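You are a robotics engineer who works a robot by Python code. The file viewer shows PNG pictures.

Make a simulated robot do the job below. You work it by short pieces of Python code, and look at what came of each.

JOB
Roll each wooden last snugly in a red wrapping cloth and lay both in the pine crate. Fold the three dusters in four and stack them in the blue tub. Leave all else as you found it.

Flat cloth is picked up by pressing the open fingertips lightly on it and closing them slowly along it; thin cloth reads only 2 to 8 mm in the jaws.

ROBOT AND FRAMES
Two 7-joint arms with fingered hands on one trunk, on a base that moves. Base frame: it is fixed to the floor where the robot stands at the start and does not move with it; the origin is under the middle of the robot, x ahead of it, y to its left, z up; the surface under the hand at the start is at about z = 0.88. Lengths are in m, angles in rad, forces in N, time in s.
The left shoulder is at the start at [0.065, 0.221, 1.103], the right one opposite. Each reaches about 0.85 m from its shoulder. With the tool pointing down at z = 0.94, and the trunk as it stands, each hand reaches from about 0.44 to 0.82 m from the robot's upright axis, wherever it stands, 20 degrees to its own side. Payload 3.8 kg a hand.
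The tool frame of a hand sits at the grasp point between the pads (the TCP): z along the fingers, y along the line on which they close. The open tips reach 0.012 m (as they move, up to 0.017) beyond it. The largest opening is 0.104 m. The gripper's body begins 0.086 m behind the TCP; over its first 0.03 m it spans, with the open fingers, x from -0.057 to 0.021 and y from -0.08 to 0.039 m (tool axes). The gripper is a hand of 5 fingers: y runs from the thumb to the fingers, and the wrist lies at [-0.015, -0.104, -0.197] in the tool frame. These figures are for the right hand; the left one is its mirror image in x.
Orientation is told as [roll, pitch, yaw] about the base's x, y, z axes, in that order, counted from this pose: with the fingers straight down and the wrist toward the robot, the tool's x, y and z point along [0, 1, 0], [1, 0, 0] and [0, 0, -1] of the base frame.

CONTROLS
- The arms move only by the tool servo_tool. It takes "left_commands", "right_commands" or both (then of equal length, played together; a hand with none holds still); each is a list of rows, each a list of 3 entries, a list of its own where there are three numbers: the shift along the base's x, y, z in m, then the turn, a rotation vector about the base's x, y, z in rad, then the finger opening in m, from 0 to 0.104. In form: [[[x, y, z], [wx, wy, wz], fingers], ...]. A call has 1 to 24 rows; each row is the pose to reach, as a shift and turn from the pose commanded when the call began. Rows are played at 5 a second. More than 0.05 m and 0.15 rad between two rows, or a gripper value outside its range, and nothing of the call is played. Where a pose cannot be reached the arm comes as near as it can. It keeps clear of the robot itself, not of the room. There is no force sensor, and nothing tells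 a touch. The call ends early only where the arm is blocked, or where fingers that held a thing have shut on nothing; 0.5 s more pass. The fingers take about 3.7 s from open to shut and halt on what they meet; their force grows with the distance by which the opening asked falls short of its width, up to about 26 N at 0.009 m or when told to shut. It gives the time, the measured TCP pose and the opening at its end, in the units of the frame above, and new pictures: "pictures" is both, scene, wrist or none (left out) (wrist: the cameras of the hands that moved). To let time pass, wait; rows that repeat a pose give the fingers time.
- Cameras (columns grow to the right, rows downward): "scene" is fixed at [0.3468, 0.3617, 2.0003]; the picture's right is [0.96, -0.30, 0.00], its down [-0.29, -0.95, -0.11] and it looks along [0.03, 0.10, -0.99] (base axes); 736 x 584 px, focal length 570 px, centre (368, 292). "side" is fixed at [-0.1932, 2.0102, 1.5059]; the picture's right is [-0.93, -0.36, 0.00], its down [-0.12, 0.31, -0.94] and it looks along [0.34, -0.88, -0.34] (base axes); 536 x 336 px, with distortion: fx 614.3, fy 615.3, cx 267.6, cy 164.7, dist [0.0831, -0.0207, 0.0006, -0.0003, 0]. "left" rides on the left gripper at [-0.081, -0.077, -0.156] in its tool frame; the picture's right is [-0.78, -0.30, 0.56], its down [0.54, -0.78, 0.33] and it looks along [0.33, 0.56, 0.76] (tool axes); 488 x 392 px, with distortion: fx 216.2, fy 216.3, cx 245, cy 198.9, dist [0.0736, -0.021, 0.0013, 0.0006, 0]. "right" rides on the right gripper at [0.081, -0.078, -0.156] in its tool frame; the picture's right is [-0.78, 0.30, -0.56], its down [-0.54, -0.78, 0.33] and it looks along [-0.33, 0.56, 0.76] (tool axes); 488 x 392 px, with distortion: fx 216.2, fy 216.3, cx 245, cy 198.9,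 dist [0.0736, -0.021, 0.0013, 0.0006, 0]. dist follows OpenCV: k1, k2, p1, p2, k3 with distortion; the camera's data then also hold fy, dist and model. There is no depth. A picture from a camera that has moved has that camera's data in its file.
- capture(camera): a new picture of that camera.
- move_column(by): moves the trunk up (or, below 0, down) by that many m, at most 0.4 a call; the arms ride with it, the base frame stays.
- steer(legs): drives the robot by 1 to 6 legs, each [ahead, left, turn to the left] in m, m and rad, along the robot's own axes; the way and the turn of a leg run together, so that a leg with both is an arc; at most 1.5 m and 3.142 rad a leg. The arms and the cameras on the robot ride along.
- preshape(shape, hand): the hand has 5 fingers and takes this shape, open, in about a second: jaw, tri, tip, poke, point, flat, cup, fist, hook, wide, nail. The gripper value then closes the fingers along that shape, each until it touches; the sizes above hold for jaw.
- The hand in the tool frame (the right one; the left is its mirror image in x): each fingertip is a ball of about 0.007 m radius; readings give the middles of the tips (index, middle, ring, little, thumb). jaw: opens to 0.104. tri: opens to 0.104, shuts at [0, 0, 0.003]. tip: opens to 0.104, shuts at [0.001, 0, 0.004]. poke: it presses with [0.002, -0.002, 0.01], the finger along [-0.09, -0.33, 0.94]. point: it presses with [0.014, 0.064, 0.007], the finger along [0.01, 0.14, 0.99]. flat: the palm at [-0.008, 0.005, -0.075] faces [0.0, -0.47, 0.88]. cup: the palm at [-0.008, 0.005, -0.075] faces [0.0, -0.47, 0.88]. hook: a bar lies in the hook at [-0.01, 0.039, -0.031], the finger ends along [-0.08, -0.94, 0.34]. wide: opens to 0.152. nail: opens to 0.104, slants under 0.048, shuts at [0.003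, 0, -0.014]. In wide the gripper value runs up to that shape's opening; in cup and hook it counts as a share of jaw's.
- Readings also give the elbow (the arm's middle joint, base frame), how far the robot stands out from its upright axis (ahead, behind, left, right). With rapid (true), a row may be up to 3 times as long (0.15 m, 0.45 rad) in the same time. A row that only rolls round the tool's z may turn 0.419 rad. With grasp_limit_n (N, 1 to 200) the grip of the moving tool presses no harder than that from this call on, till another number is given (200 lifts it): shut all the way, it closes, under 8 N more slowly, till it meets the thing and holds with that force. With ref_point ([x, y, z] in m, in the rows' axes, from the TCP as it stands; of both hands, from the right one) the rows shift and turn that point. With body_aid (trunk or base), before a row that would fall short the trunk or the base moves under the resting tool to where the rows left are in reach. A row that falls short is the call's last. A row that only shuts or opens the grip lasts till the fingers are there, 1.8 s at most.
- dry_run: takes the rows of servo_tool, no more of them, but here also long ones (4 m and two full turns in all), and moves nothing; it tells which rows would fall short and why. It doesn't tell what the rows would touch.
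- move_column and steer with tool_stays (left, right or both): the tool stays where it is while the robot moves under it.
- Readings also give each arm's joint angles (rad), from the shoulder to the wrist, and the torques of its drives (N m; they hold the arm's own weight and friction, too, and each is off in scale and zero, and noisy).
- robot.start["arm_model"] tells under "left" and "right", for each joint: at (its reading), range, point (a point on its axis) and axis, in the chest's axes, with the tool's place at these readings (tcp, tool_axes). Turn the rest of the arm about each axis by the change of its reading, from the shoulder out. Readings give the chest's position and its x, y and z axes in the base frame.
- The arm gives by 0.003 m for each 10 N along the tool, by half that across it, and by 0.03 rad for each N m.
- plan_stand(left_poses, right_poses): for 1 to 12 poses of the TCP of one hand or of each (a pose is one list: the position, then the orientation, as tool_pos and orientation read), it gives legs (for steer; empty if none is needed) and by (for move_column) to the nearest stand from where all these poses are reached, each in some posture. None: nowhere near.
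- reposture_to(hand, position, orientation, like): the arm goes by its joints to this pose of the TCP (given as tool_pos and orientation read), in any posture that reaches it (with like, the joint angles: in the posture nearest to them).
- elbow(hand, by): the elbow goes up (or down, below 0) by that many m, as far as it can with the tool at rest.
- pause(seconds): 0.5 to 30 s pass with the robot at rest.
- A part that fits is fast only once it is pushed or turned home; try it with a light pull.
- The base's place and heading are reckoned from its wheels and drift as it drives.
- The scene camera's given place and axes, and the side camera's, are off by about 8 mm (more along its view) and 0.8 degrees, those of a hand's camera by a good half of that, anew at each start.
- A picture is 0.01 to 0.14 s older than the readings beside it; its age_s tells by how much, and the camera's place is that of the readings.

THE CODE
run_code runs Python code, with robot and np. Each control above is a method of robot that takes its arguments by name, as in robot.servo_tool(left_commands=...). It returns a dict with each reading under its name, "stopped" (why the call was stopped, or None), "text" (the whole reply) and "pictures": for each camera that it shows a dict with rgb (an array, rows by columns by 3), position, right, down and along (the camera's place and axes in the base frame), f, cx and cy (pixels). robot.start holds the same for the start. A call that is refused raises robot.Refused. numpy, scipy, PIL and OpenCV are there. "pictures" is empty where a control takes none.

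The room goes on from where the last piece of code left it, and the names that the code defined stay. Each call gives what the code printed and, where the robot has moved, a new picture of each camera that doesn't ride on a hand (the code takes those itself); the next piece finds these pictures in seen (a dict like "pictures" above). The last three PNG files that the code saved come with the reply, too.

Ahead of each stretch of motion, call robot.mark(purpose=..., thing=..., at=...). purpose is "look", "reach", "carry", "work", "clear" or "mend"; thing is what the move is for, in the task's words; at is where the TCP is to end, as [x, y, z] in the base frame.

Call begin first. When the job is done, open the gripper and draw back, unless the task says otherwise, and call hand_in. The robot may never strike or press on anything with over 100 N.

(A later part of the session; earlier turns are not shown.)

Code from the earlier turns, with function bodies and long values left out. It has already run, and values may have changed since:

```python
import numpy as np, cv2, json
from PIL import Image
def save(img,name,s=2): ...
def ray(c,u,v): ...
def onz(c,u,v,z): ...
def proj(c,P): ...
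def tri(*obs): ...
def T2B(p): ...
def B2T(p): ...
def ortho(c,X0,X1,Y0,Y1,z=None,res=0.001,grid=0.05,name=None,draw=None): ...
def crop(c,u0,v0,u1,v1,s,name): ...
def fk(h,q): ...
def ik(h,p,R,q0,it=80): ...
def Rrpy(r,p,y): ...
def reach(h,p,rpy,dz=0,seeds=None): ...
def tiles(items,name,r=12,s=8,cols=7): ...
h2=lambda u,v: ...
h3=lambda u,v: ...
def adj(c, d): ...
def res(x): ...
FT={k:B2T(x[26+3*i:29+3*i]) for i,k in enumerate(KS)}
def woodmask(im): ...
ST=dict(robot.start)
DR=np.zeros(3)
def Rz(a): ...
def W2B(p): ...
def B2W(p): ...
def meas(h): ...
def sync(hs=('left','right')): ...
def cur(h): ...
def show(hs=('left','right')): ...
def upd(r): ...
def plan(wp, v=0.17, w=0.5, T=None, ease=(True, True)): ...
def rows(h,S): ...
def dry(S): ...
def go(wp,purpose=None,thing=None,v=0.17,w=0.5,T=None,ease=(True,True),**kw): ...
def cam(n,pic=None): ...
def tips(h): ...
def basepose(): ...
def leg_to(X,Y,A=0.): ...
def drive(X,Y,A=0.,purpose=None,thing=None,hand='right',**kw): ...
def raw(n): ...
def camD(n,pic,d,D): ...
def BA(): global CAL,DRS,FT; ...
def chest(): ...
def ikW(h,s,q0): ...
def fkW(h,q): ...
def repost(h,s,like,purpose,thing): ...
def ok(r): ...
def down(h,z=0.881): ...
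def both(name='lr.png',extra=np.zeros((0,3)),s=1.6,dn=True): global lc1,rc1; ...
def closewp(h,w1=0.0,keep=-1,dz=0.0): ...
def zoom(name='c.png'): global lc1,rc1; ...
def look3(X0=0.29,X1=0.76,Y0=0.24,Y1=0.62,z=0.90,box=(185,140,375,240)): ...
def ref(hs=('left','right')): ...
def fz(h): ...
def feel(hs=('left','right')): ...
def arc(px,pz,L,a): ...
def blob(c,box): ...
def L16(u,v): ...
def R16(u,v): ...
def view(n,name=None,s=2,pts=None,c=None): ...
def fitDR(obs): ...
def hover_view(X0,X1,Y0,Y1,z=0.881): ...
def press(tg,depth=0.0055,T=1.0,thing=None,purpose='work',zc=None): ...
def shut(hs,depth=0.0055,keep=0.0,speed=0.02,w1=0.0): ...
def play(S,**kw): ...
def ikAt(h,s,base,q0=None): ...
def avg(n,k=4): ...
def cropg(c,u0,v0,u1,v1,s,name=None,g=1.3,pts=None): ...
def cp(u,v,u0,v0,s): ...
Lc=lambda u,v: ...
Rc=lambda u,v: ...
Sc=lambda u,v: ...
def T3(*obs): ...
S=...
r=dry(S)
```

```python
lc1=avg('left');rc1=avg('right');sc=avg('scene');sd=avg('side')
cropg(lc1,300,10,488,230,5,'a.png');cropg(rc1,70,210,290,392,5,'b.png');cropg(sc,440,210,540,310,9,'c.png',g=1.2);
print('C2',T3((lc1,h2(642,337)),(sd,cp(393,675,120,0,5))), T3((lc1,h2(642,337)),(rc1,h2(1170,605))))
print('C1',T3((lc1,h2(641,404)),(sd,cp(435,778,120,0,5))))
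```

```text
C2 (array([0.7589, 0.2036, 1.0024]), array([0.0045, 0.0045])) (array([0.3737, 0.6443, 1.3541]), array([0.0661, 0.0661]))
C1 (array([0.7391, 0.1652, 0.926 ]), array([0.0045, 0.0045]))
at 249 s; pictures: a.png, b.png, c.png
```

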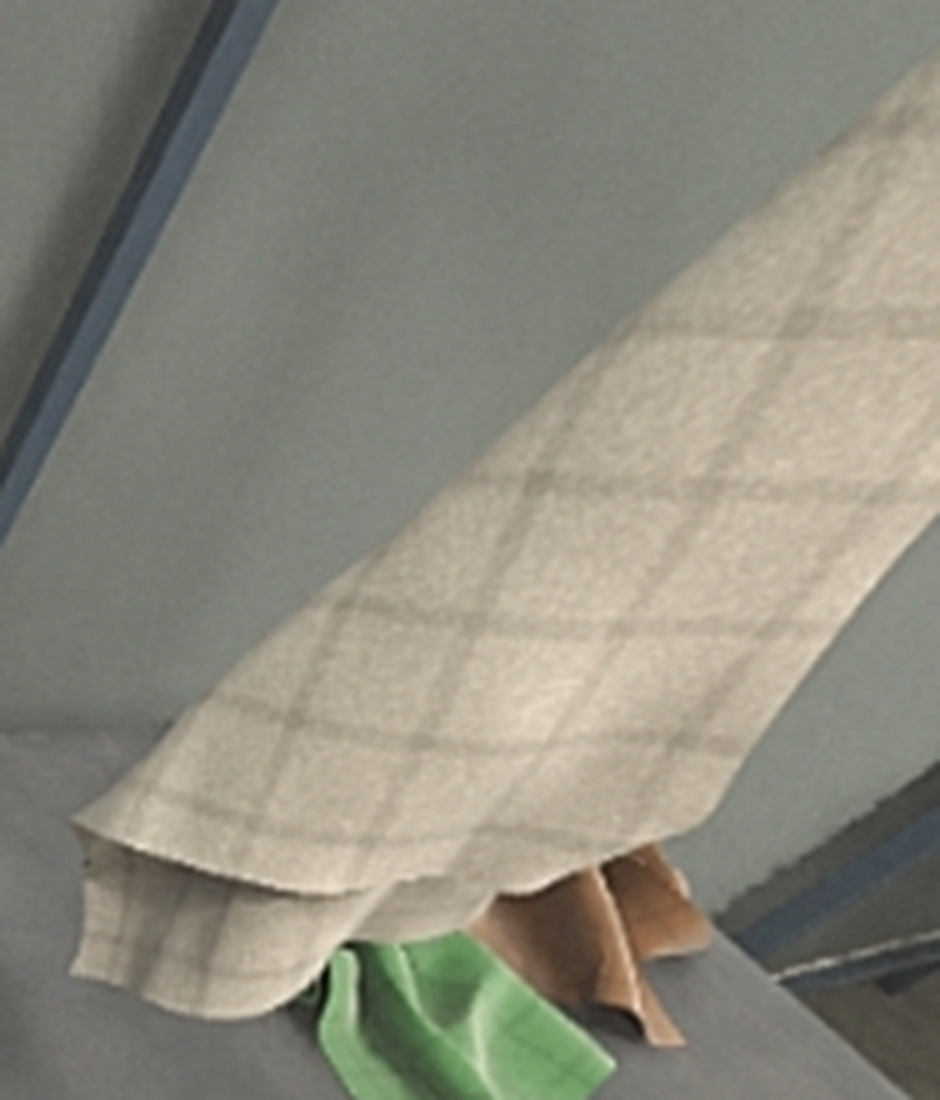

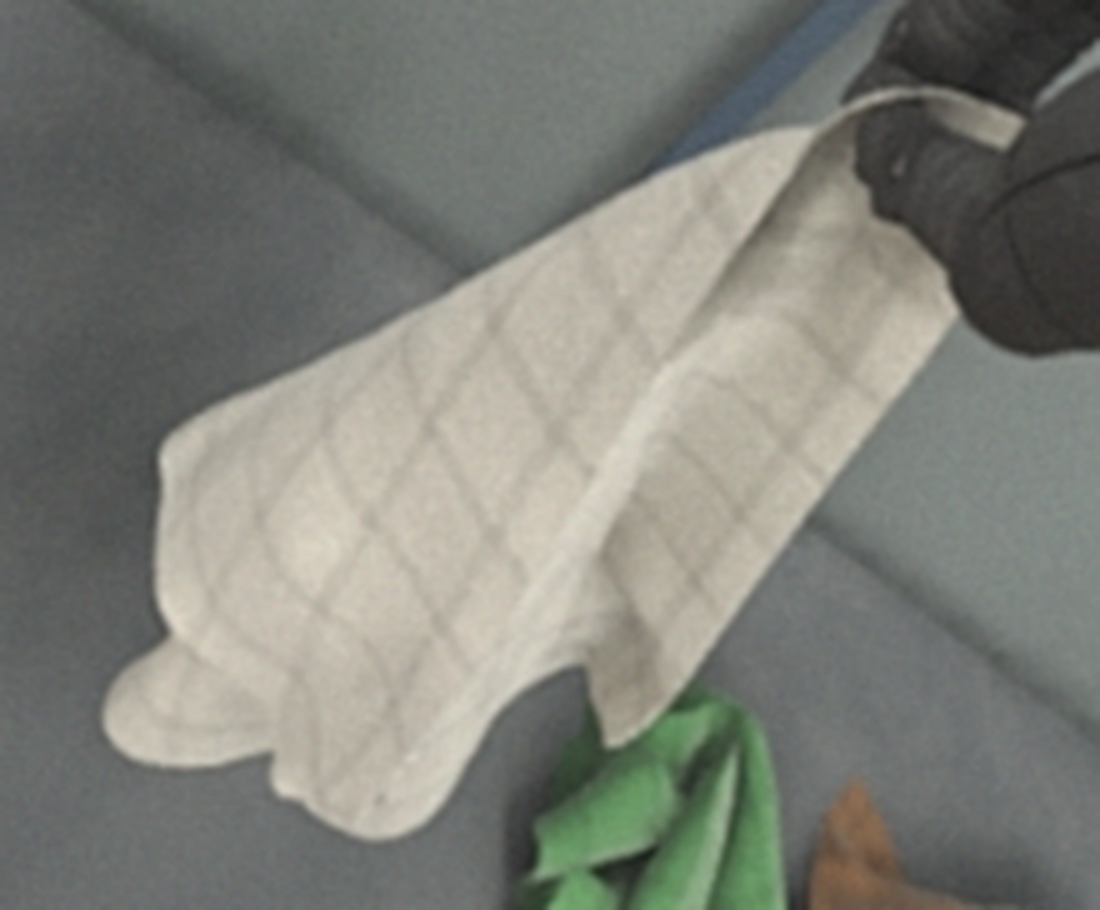

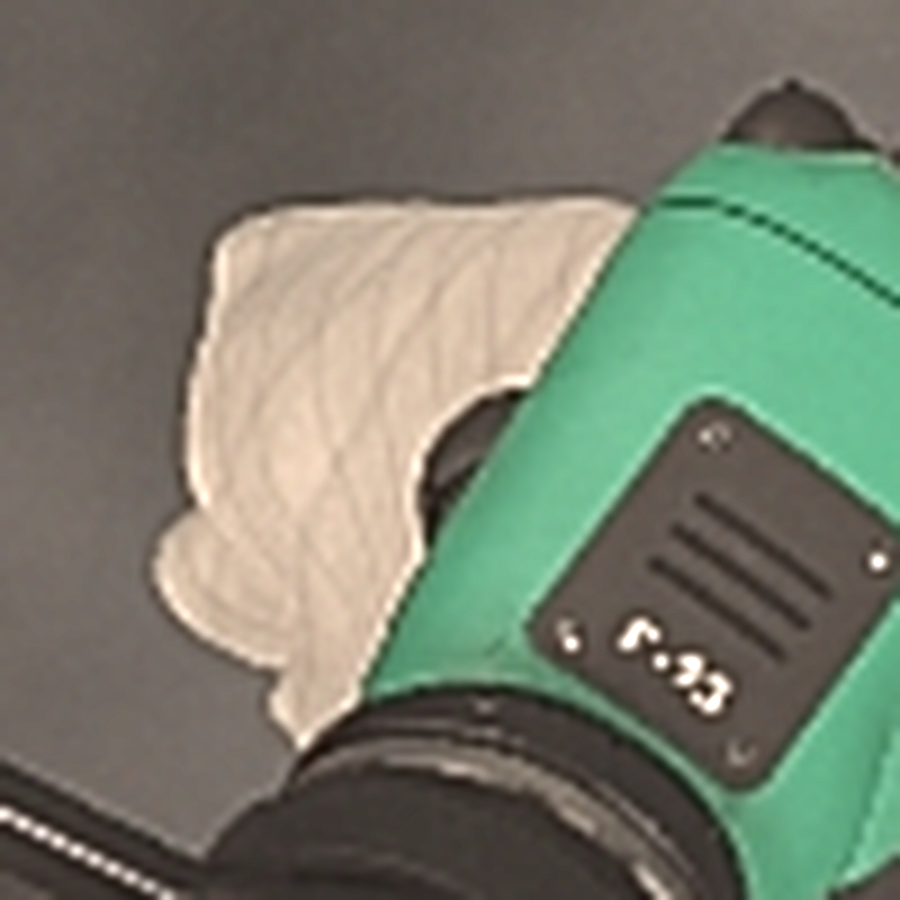

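```python
Lc=lambda u,v:(lc1,cp(u,v,300,10,5));Rc=lambda u,v:(rc1,cp(u,v,70,210,5));Dc=lambda u,v:(sd,cp(u,v,120,0,5))
P,e=T3(Lc(720,810),Dc(578,512));print(P,e,np.linalg.norm(P-meas('right')[:3]))
def along(c,uv,ds,P0=None):
    o,r=ray(c,*uv);return np.array([np.ravel(B2T(o+r*d)) for d in ds])
A=along(lc1,cp(720,810,300,10,5),np.arange(0.30,0.46,0.02));print(np.c_[A,np.linalg.norm(A-meas('right')[:3],axis=1)].round(3))
B=along(rc1,cp(610,745,70,210,5),np.arange(0.30,0.46,0.02));print(np.c_[B,np.linalg.norm(B-meas('right')[:3],axis=1)].round(3))
cropg(rc1,70,210,290,392,5,'b.png',pts=A);cropg(sd,120,0,340,200,5,'c.png',pts=A,g=1.0);cropg(lc1,300,10,488,230,5,'a.png',pts=B);
```

```text
[0.6519 0.1464 1.0883] [0.0088 0.0088] 0.1948704986837696
[[0.638 0.209 1.119 0.172]
 [0.643 0.191 1.112 0.174]
 [0.648 0.172 1.106 0.177]
 [0.652 0.154 1.1   0.183]
 [0.657 0.136 1.093 0.191]
 [0.662 0.118 1.087 0.2  ]
 [0.667 0.099 1.08  0.211]
 [0.672 0.081 1.074 0.223]
 [0.677 0.063 1.068 0.236]]
[[0.667 0.12  1.135 0.153]
 [0.675 0.113 1.118 0.17 ]
 [0.683 0.106 1.101 0.187]
 [0.69  0.099 1.084 0.205]
 [0.698 0.092 1.067 0.223]
 [0.706 0.085 1.05  0.242]
 [0.713 0.078 1.033 0.261]
 [0.721 0.071 1.016 0.28 ]
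 [0.729 0.064 0.999 0.299]]
at 249 s; pictures: b.png, c.png, a.png
```

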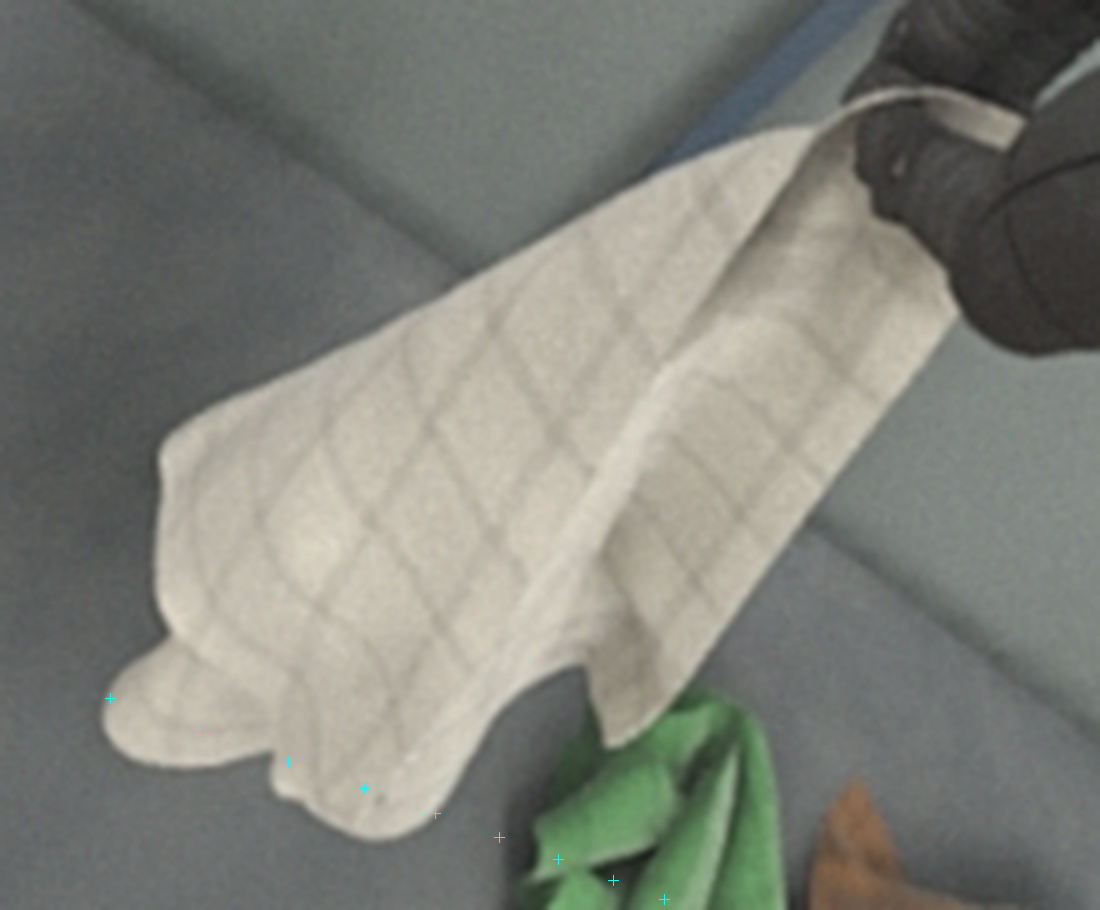

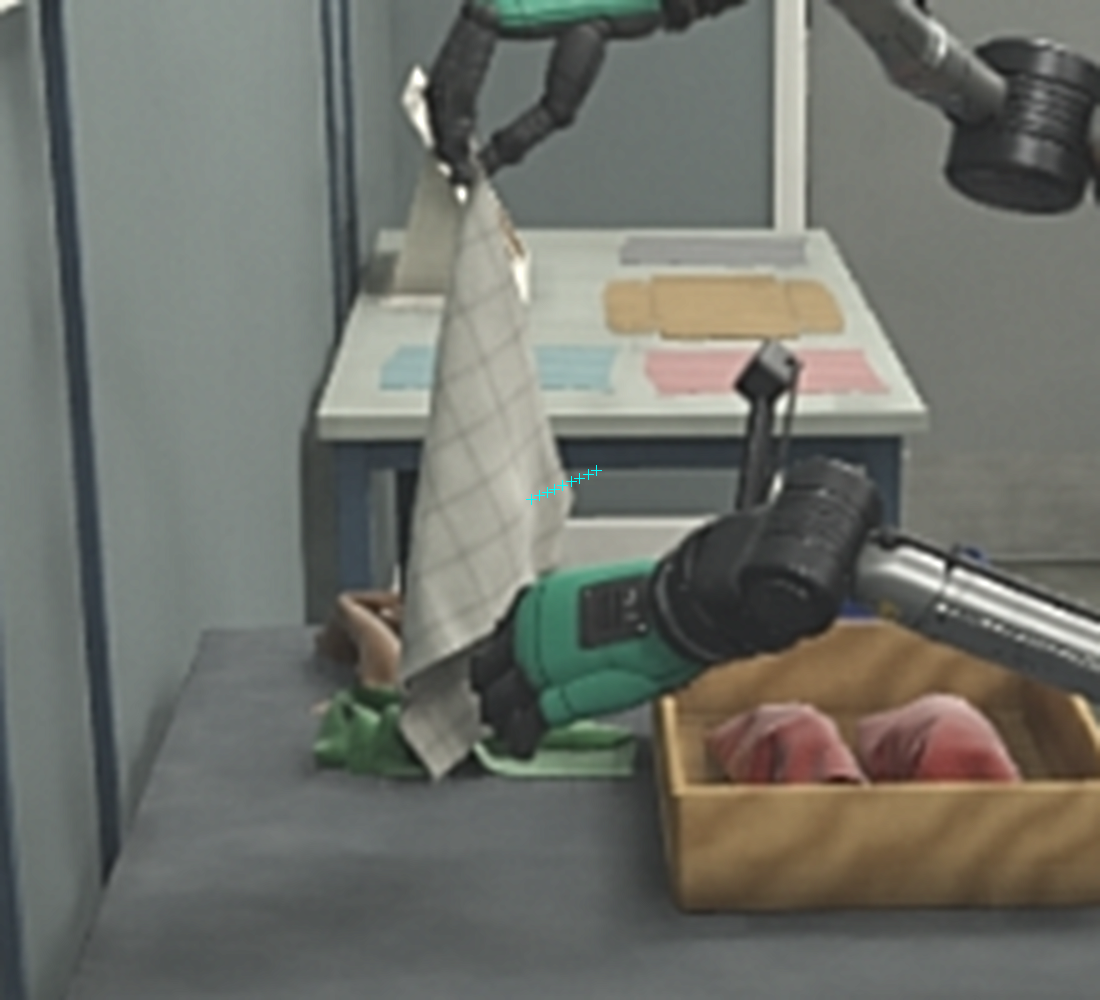

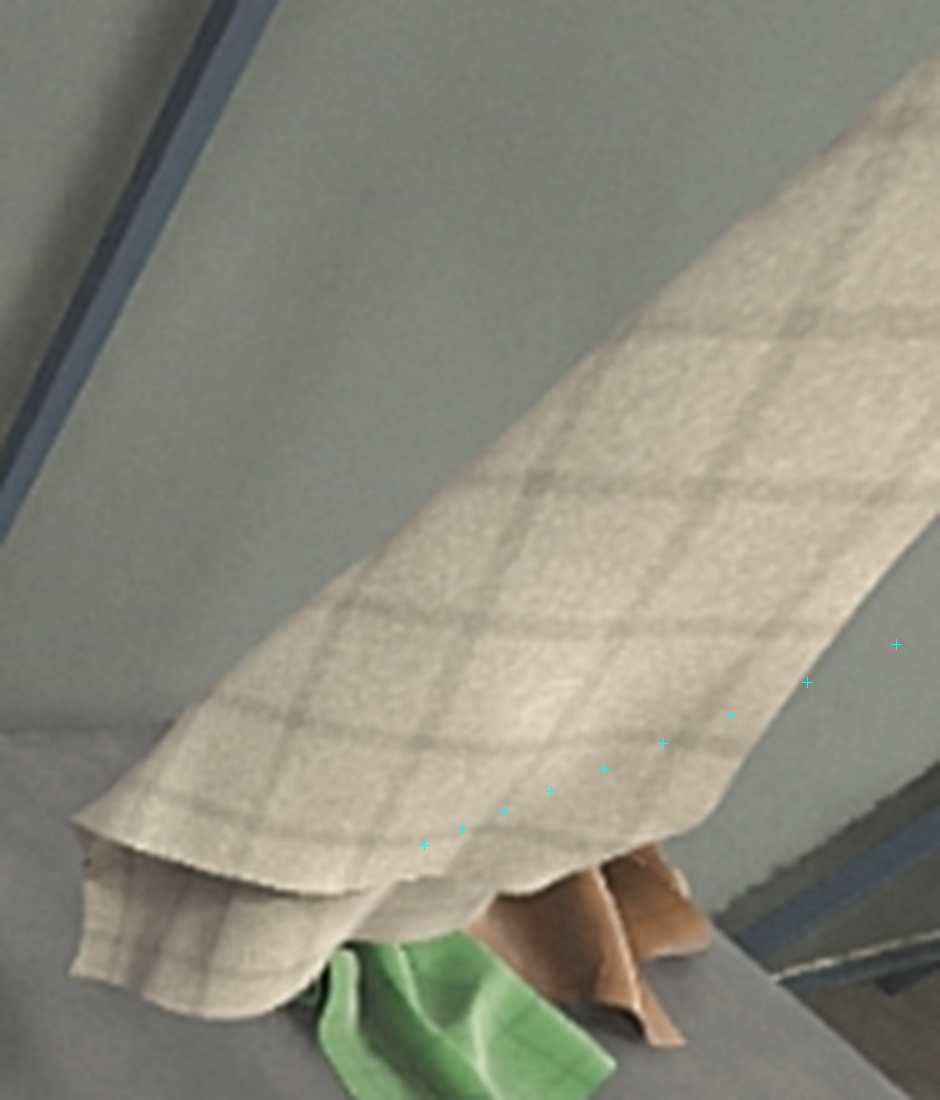

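```python
drive(0.055,0.60,0,'carry','white duster')
b=basepose();print(cur('right'),cur('left'))
S=plan({'right':[[0.63,b[1]-0.08,1.29,0.0,-0.2,-0.9]]},v=0.12,w=0.5)
r=dry(S)
if 'every row' in r['text']:
    robot.mark(purpose='work',thing='white duster',at=W2B(S['right'][-1,:3]).tolist());play(S)
show();both('b.png',s=2,dn=False);cropg(cam('side'),120,0,380,260,4,'c.png',g=1.0);
```

```text
leg [-0.007774366609502139, 0.36977154557668096, -0.00016824011191971205] None [0.0499 0.5826 0.0052]
[ 0.6886  0.5356  1.2753  0.     -0.401   0.1972  0.    ] [ 0.6282  0.7752  1.0593 -0.904  -0.001  -0.0468  0.05  ]
DRY 12 every row is in reach
right fingertips at the last pose, as now bent (base frame): [[0.382, 0.705, 1.288], [0.372, 0.694, 1.288], [0.361, 0.681, 1.29], [0.353, 0.668, 1.302], [0.373, 0.705, 1.291]]
t 255.4 stopped None base [-0.1908, 0.5436, 0.429] chest [-0.2057, 0.5417, 1.2514]
left [ 0.6281  0.772   1.0599 -0.901  -0.002  -0.0488] cmd [ 0.6282  0.7752  1.0593 -0.904  -0.001  -0.0468  0.05  ] w 0.0494 
   q [0.644, 0.752, -0.356, 1.564, 1.477, -1.021, 0.457] tau [14.66, 5.56, 6.58, 4.56, 0.59, 0.8, 0.02] elb [0.2198 1.0006 1.0829]
right [ 0.6293  0.4988  1.2898  0.002  -0.202  -0.8988] cmd [ 0.63    0.5026  1.29    0.     -0.2    -0.9     0.    ] w 0.0 
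   q [2.032, 0.178, -1.531, 1.155, 1.018, -2.012, 1.607] tau [17.78, 1.39, 5.05, -1.06, -1.0, 0.21, -0.09] elb [0.3441 0.3446 1.368 ]
at 258 s; pictures: scene, side, b.png, c.png
```

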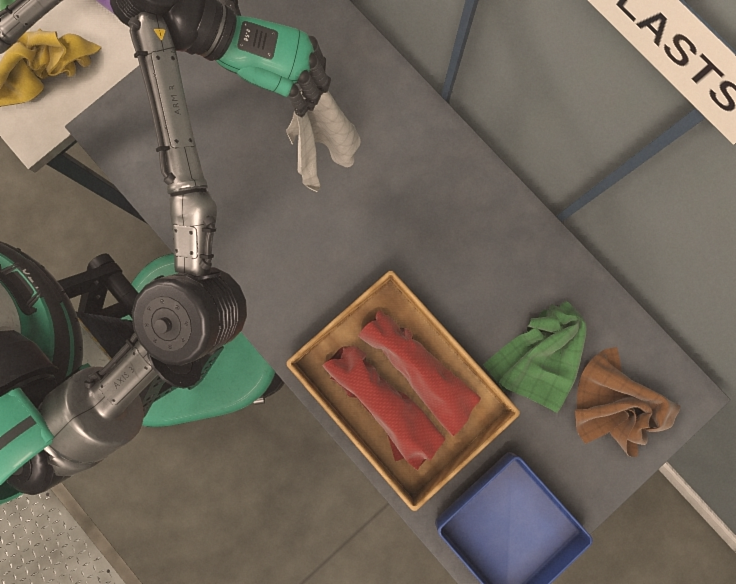

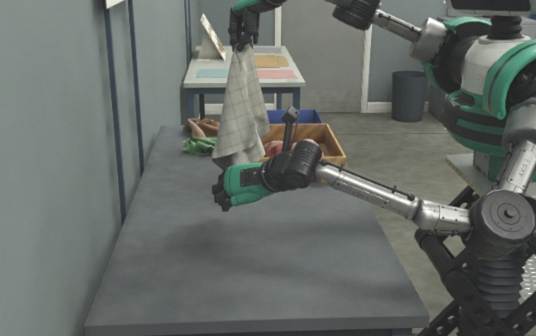

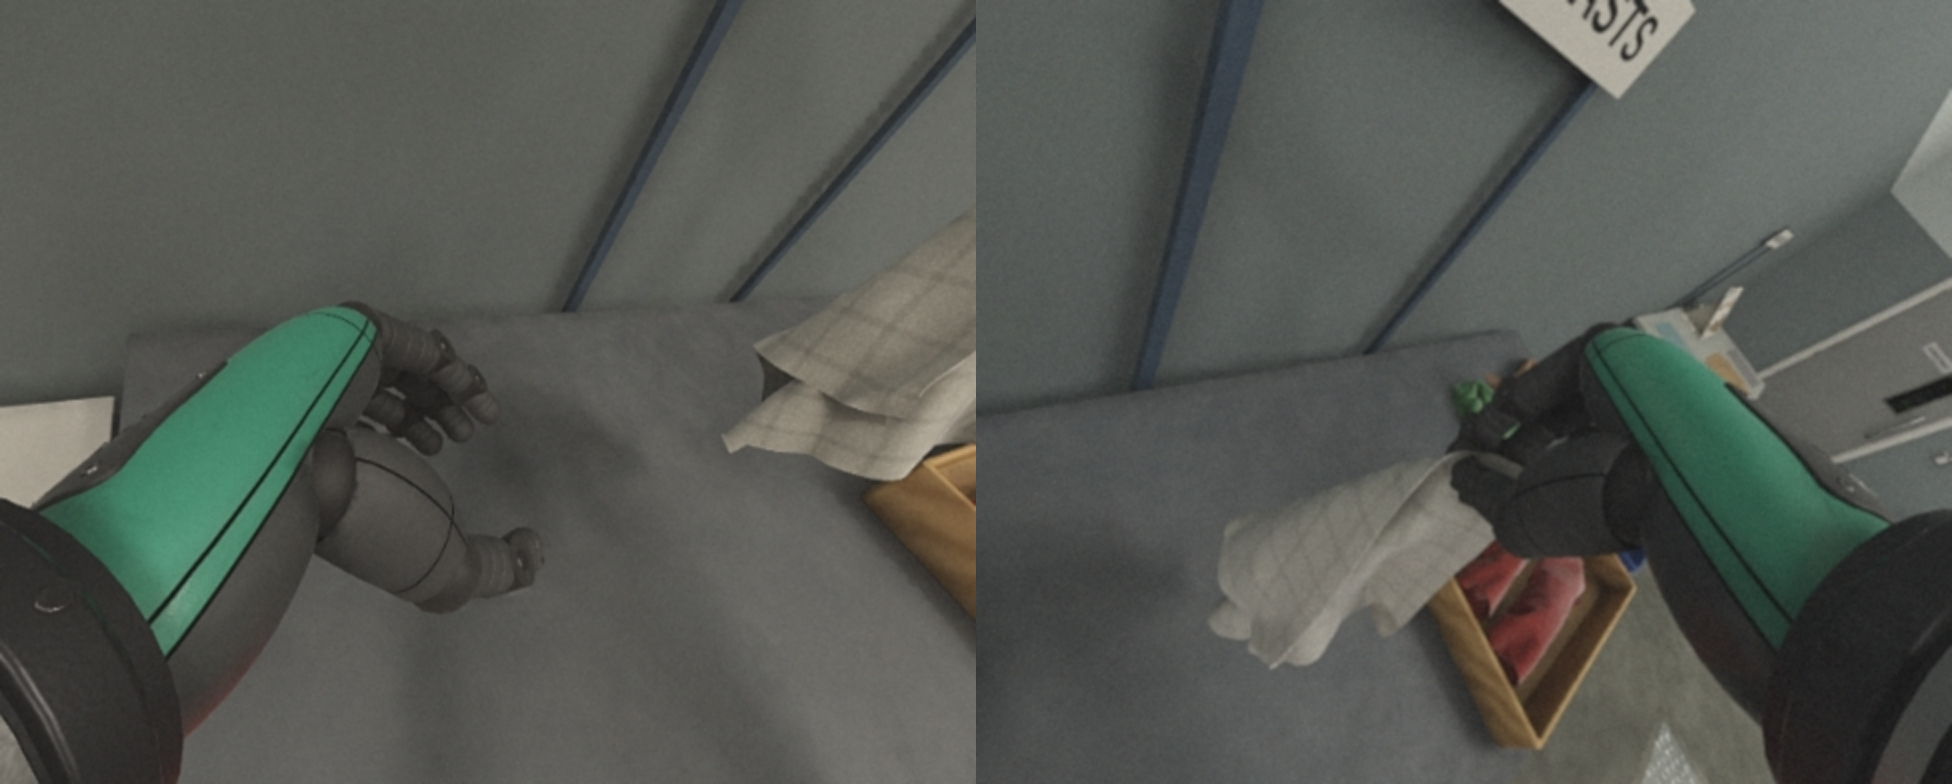

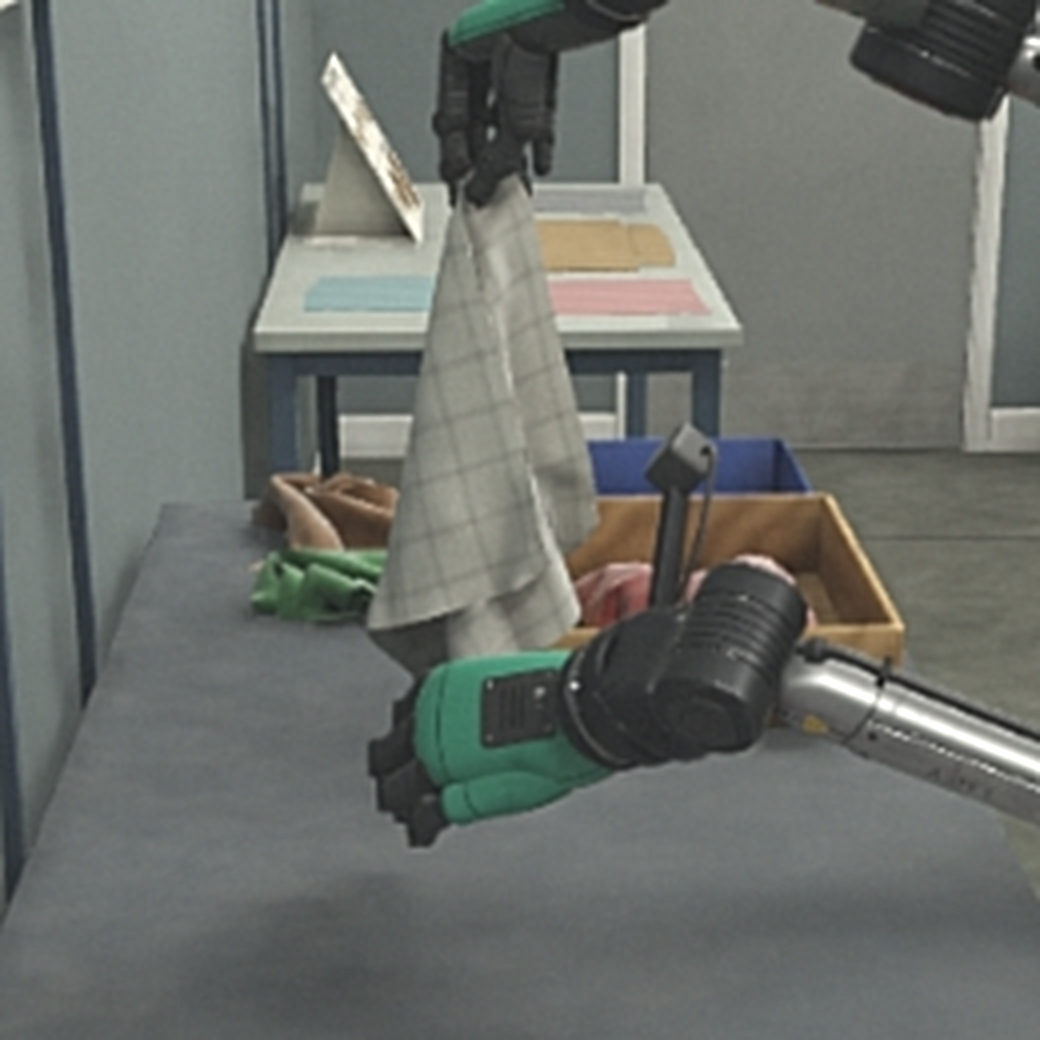

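```python
lc1=avg('left',3);rc1=avg('right',3);sc=avg('scene',3);sd=avg('side',3)
cropg(lc1,350,90,488,260,7,'a.png');cropg(rc1,105,210,290,350,6,'b.png');
Image.fromarray(np.hstack([cropg(sc,275,70,375,200,7,g=1.2),cropg(sd,200,40,290,170,7,g=1.1)])).save('c.png');show()
```

```text
t 255.4 stopped None base [-0.1908, 0.5436, 0.429] chest [-0.2057, 0.5417, 1.2514]
left [ 0.6281  0.772   1.0599 -0.901  -0.002  -0.0488] cmd [ 0.6282  0.7752  1.0593 -0.904  -0.001  -0.0468  0.05  ] w 0.0494 
   q [0.644, 0.752, -0.356, 1.564, 1.477, -1.021, 0.457] tau [14.66, 5.56, 6.58, 4.56, 0.59, 0.8, 0.02] elb [0.2198 1.0006 1.0829]
right [ 0.6293  0.4988  1.2898  0.002  -0.202  -0.8988] cmd [ 0.63    0.5026  1.29    0.     -0.2    -0.9     0.    ] w 0.0 
   q [2.032, 0.178, -1.531, 1.155, 1.018, -2.012, 1.607] tau [17.78, 1.39, 5.05, -1.06, -1.0, 0.21, -0.09] elb [0.3441 0.3446 1.368 ]
at 258 s; pictures: a.png, b.png, c.png
```

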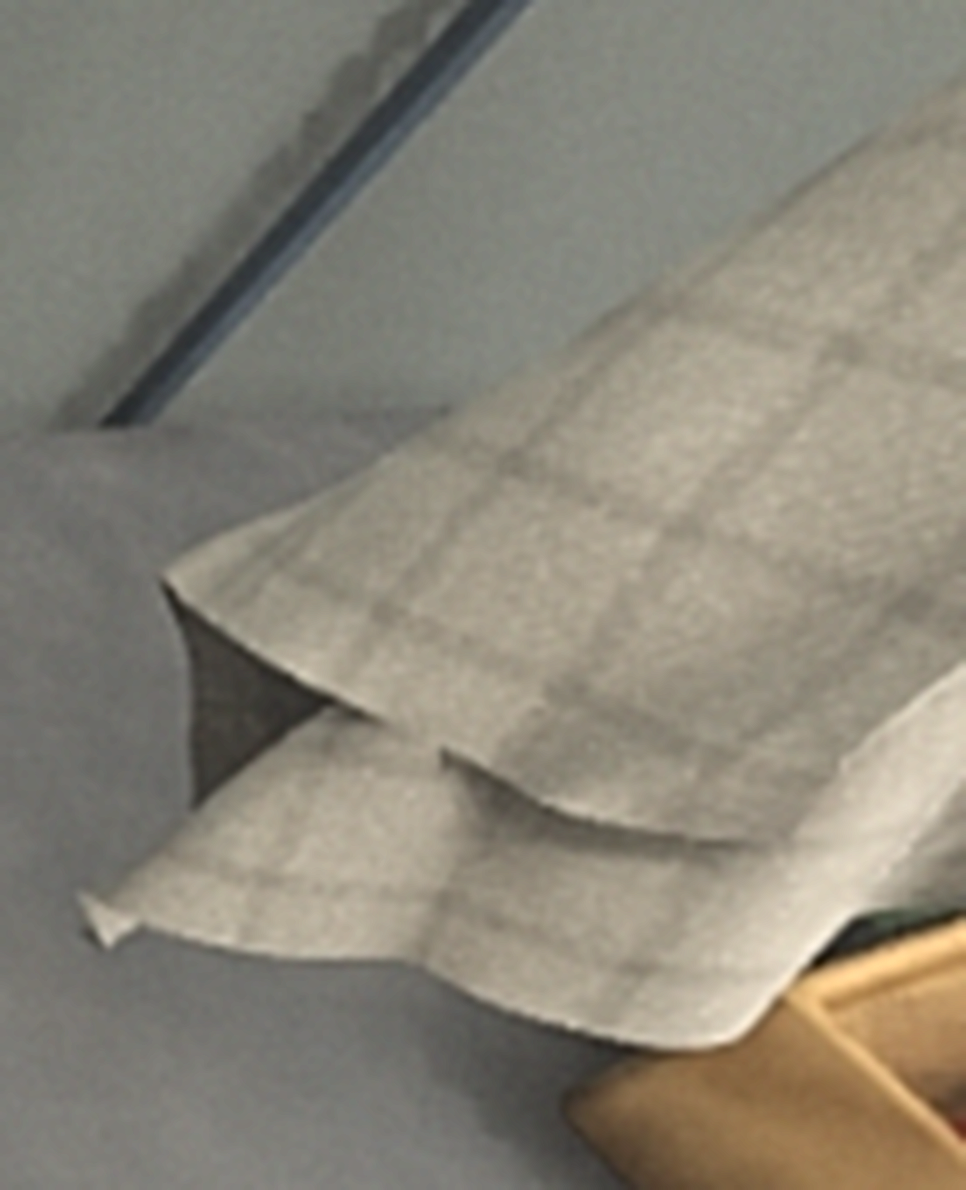

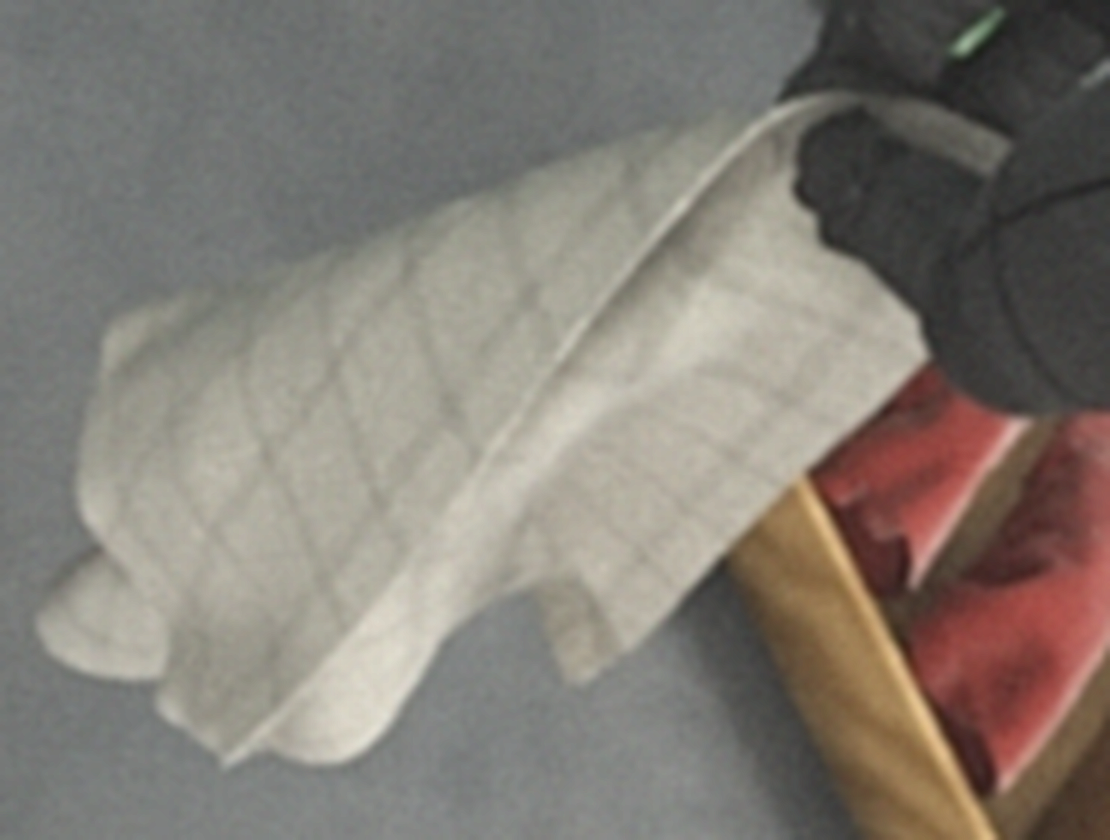

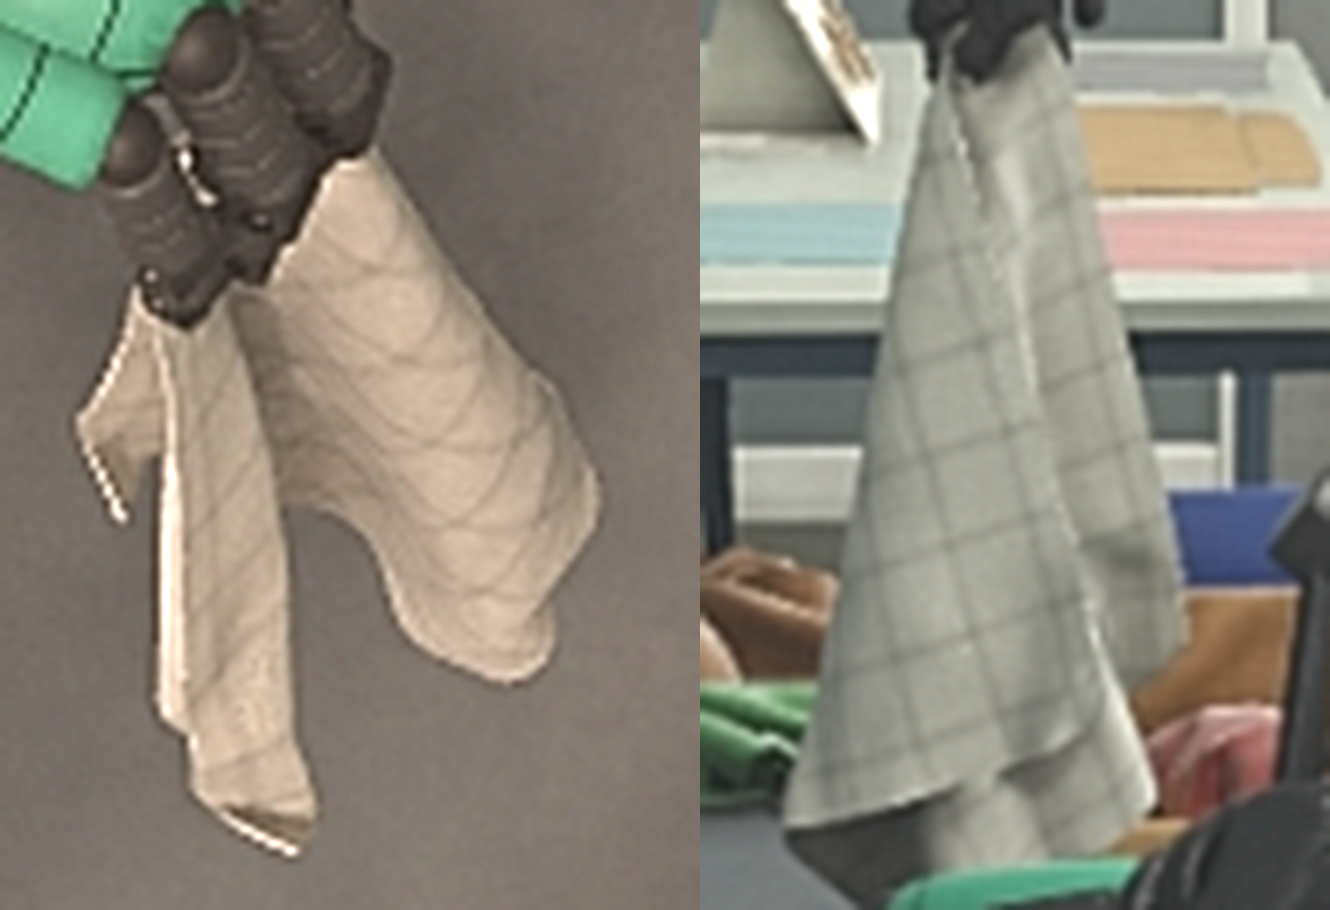

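```python
Lc=lambda u,v:(lc1,cp(u,v,350,90,7));Rc=lambda u,v:(rc1,cp(u,v,105,210,6));Dc=lambda u,v:(sd,cp(u-700,v,200,40,7));Sc=lambda u,v:(sc,cp(u,v,275,70,7))
# drift from crate corners
pl,pr=raw('left'),raw('right')
fitDR([('right',pr,h2(1538,748),FT['Cnl']),('right',pr,h2(1634,587),FT['Cnr']),('left',pl,h2(921,462),FT['Cfl'])])
lc1=avg('left',2);rc1=avg('right',2)
P0=meas('right')[:3];print(P0)
for n,obs in dict(C2=[Lc(795,835),Rc(225,768)],C2s=[Lc(795,835),Rc(225,768),Dc(1108,718)],C4=[Rc(572,685),Dc(1186,645)],bend=[Lc(165,580),Rc(105,330)],low=[Lc(500,785),Rc(160,695)],pleat=[Lc(740,1040),Rc(345,760)],pl2=[Lc(740,1040),Dc(1155,800)],C1=[Lc(105,945),Sc(125,522)]).items():
    P,e=T3(*obs);print(n,P,e,round(np.linalg.norm(P-P0),3))
for p in ((795,835),(840,765),(900,715),(960,670),(700,840),(600,825),(520,790)):
    pass
cropg(rc1,105,210,290,350,6,'b.png',pts=along(lc1,cp(795,835,350,90,7),np.arange(0.25,0.40,0.01)));
cropg(sc,275,70,375,200,7,'c.png',pts=np.r_[along(lc1,cp(795,835,350,90,7),np.arange(0.25,0.40,0.01)),along(rc1,cp(572,685,105,210,6),np.arange(0.34,0.46,0.01))]);
```

```text
DR [0.2056 1.1184 0.4523] res [-331.5  -48.9 -364.3   23.9  -37.8   11.8   -3.3   71.6   56.4] base [0.     1.6566 0.4563]
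[0.5578 1.8343 1.2898]
C2 [0.5079 1.8556 1.094 ] [0.0007 0.0007] 0.203
C2s [0.5389 1.8856 1.2984] [0.1919 0.048  0.2234] 0.055
C4 [0.5751 1.9954 1.5254] [0.0833 0.0833] 0.286
bend [0.6146 1.8775 1.0394] [0.0023 0.0023] 0.26
low [0.5282 1.8668 1.0718] [0.0055 0.0055] 0.222
pleat [0.5066 1.8155 1.0505] [0.0015 0.0015] 0.245
pl2 [0.5733 1.7537 1.2436] [0.2135 0.2135] 0.094
C1 [0.9679 1.0267 0.2131] [0.2766 0.2766] 1.407
at 258 s; pictures: b.png, c.png
```

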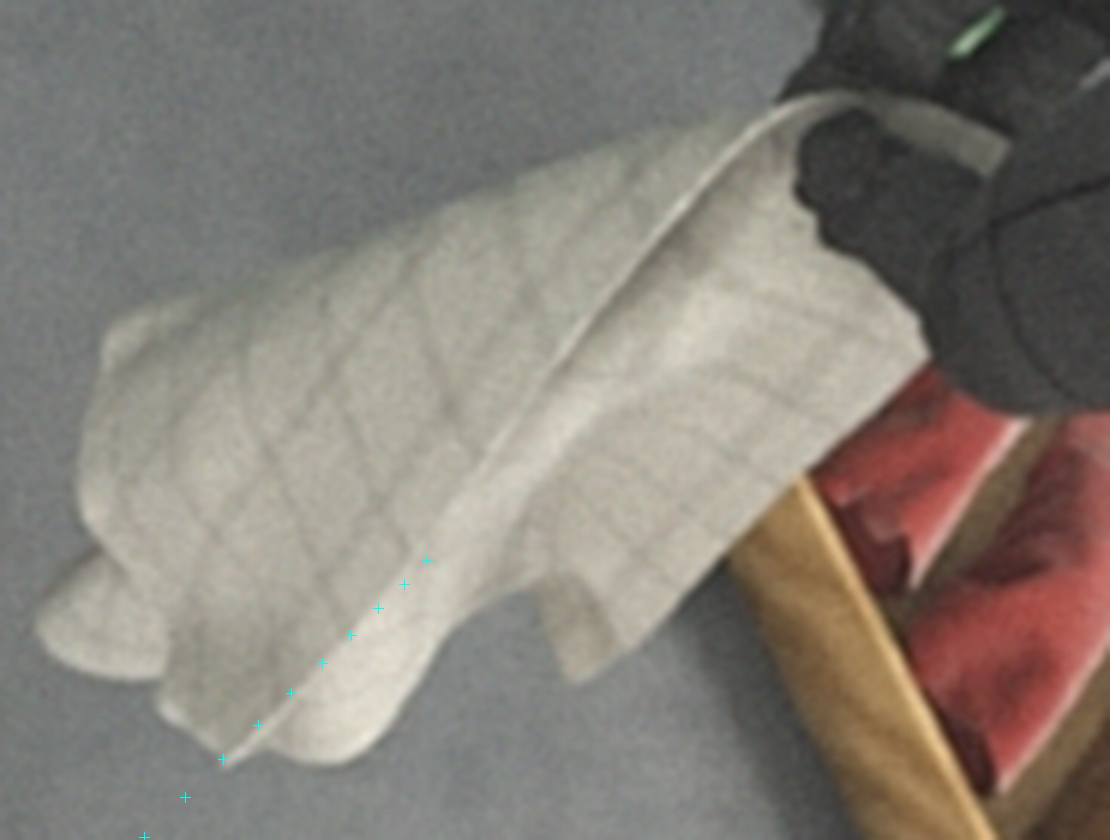

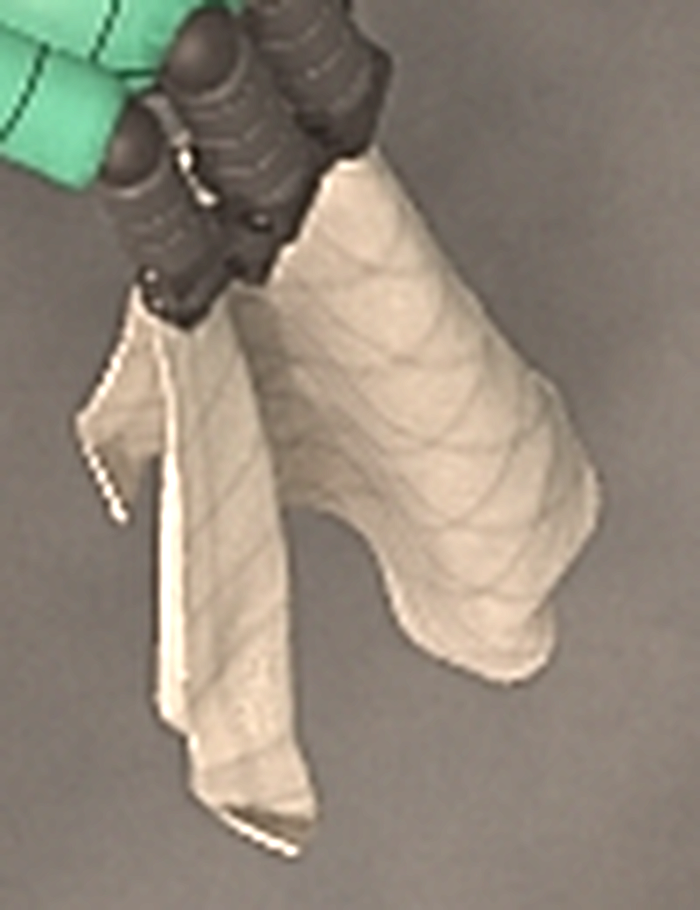

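```python
DR[:]=[0.0002,0.0081,0.0012]
hr=lambda u,v:h2(u-976,v)
fitDR([('right',pr,hr(1538,748),FT['Cnl']),('right',pr,hr(1634,587),FT['Cnr']),('left',pl,h2(921,462),FT['Cfl'])])
lc1=avg('left',2);rc1=avg('right',2)
P0=meas('right')[:3];print(P0,meas('left'))
for n,obs in dict(C2=[Lc(795,835),Rc(225,768)],C2s=[Lc(795,835),Rc(225,768),Dc(1108,718)],C4=[Rc(572,685),Dc(1186,645)],C4b=[Rc(572,685),Sc(297,853)],C4c=[Rc(572,685),Sc(190,790)],bend=[Lc(165,580),Rc(105,330)],low=[Lc(500,785),Rc(160,695)],pleat=[Lc(740,1040),Rc(345,760)],pl2=[Lc(740,1040),Dc(1155,800)],C1=[Lc(105,945),Sc(125,522)]).items():
    P,e=T3(*obs);print(n,P,e,round(np.linalg.norm(P-P0),3))
cropg(sc,275,70,375,200,7,'c.png',pts=np.r_[along(lc1,cp(795,835,350,90,7),np.arange(0.25,0.40,0.01)),along(rc1,cp(572,685,105,210,6),np.arange(0.34,0.46,0.01))]);
both('b.png',np.array([FT[k] for k in ('Cfl','Cfr','Cnl','Cnr')]),2,False)
```

```text
DR [0.0038 0.0127 0.0069] res [-1.6 -1.3 -0.  -0.3  0.   2.4  0.   0.3  0.7] base [0.0501 0.5869 0.0109]
[0.63   0.507  1.2898] [ 0.6273  0.7801  1.0599 -0.901  -0.002  -0.0431]
C2 [0.5942 0.5477 1.094 ] [0.0007 0.0007] 0.203
C2s [0.5955 0.545  1.0868] [0.0056 0.0028 0.0061] 0.209
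C4 [0.564  0.4704 1.0846] [0.0039 0.0039] 0.219
C4b [0.5673 0.4561 1.0656] [0.0118 0.0118] 0.238
C4c [0.5638 0.473  1.0924] [0.0024 0.0024] 0.211
bend [0.6999 0.5215 1.0394] [0.0023 0.0023] 0.26
low [0.6173 0.5491 1.0718] [0.0055 0.0055] 0.222
pleat [0.5757 0.512  1.0505] [0.0015 0.0015] 0.245
pl2 [0.5794 0.466  1.0266] [0.0015 0.0015] 0.271
C1 [0.623  0.5686 1.003 ] [0.0129 0.0129] 0.293
at 258 s; pictures: c.png, b.png
```

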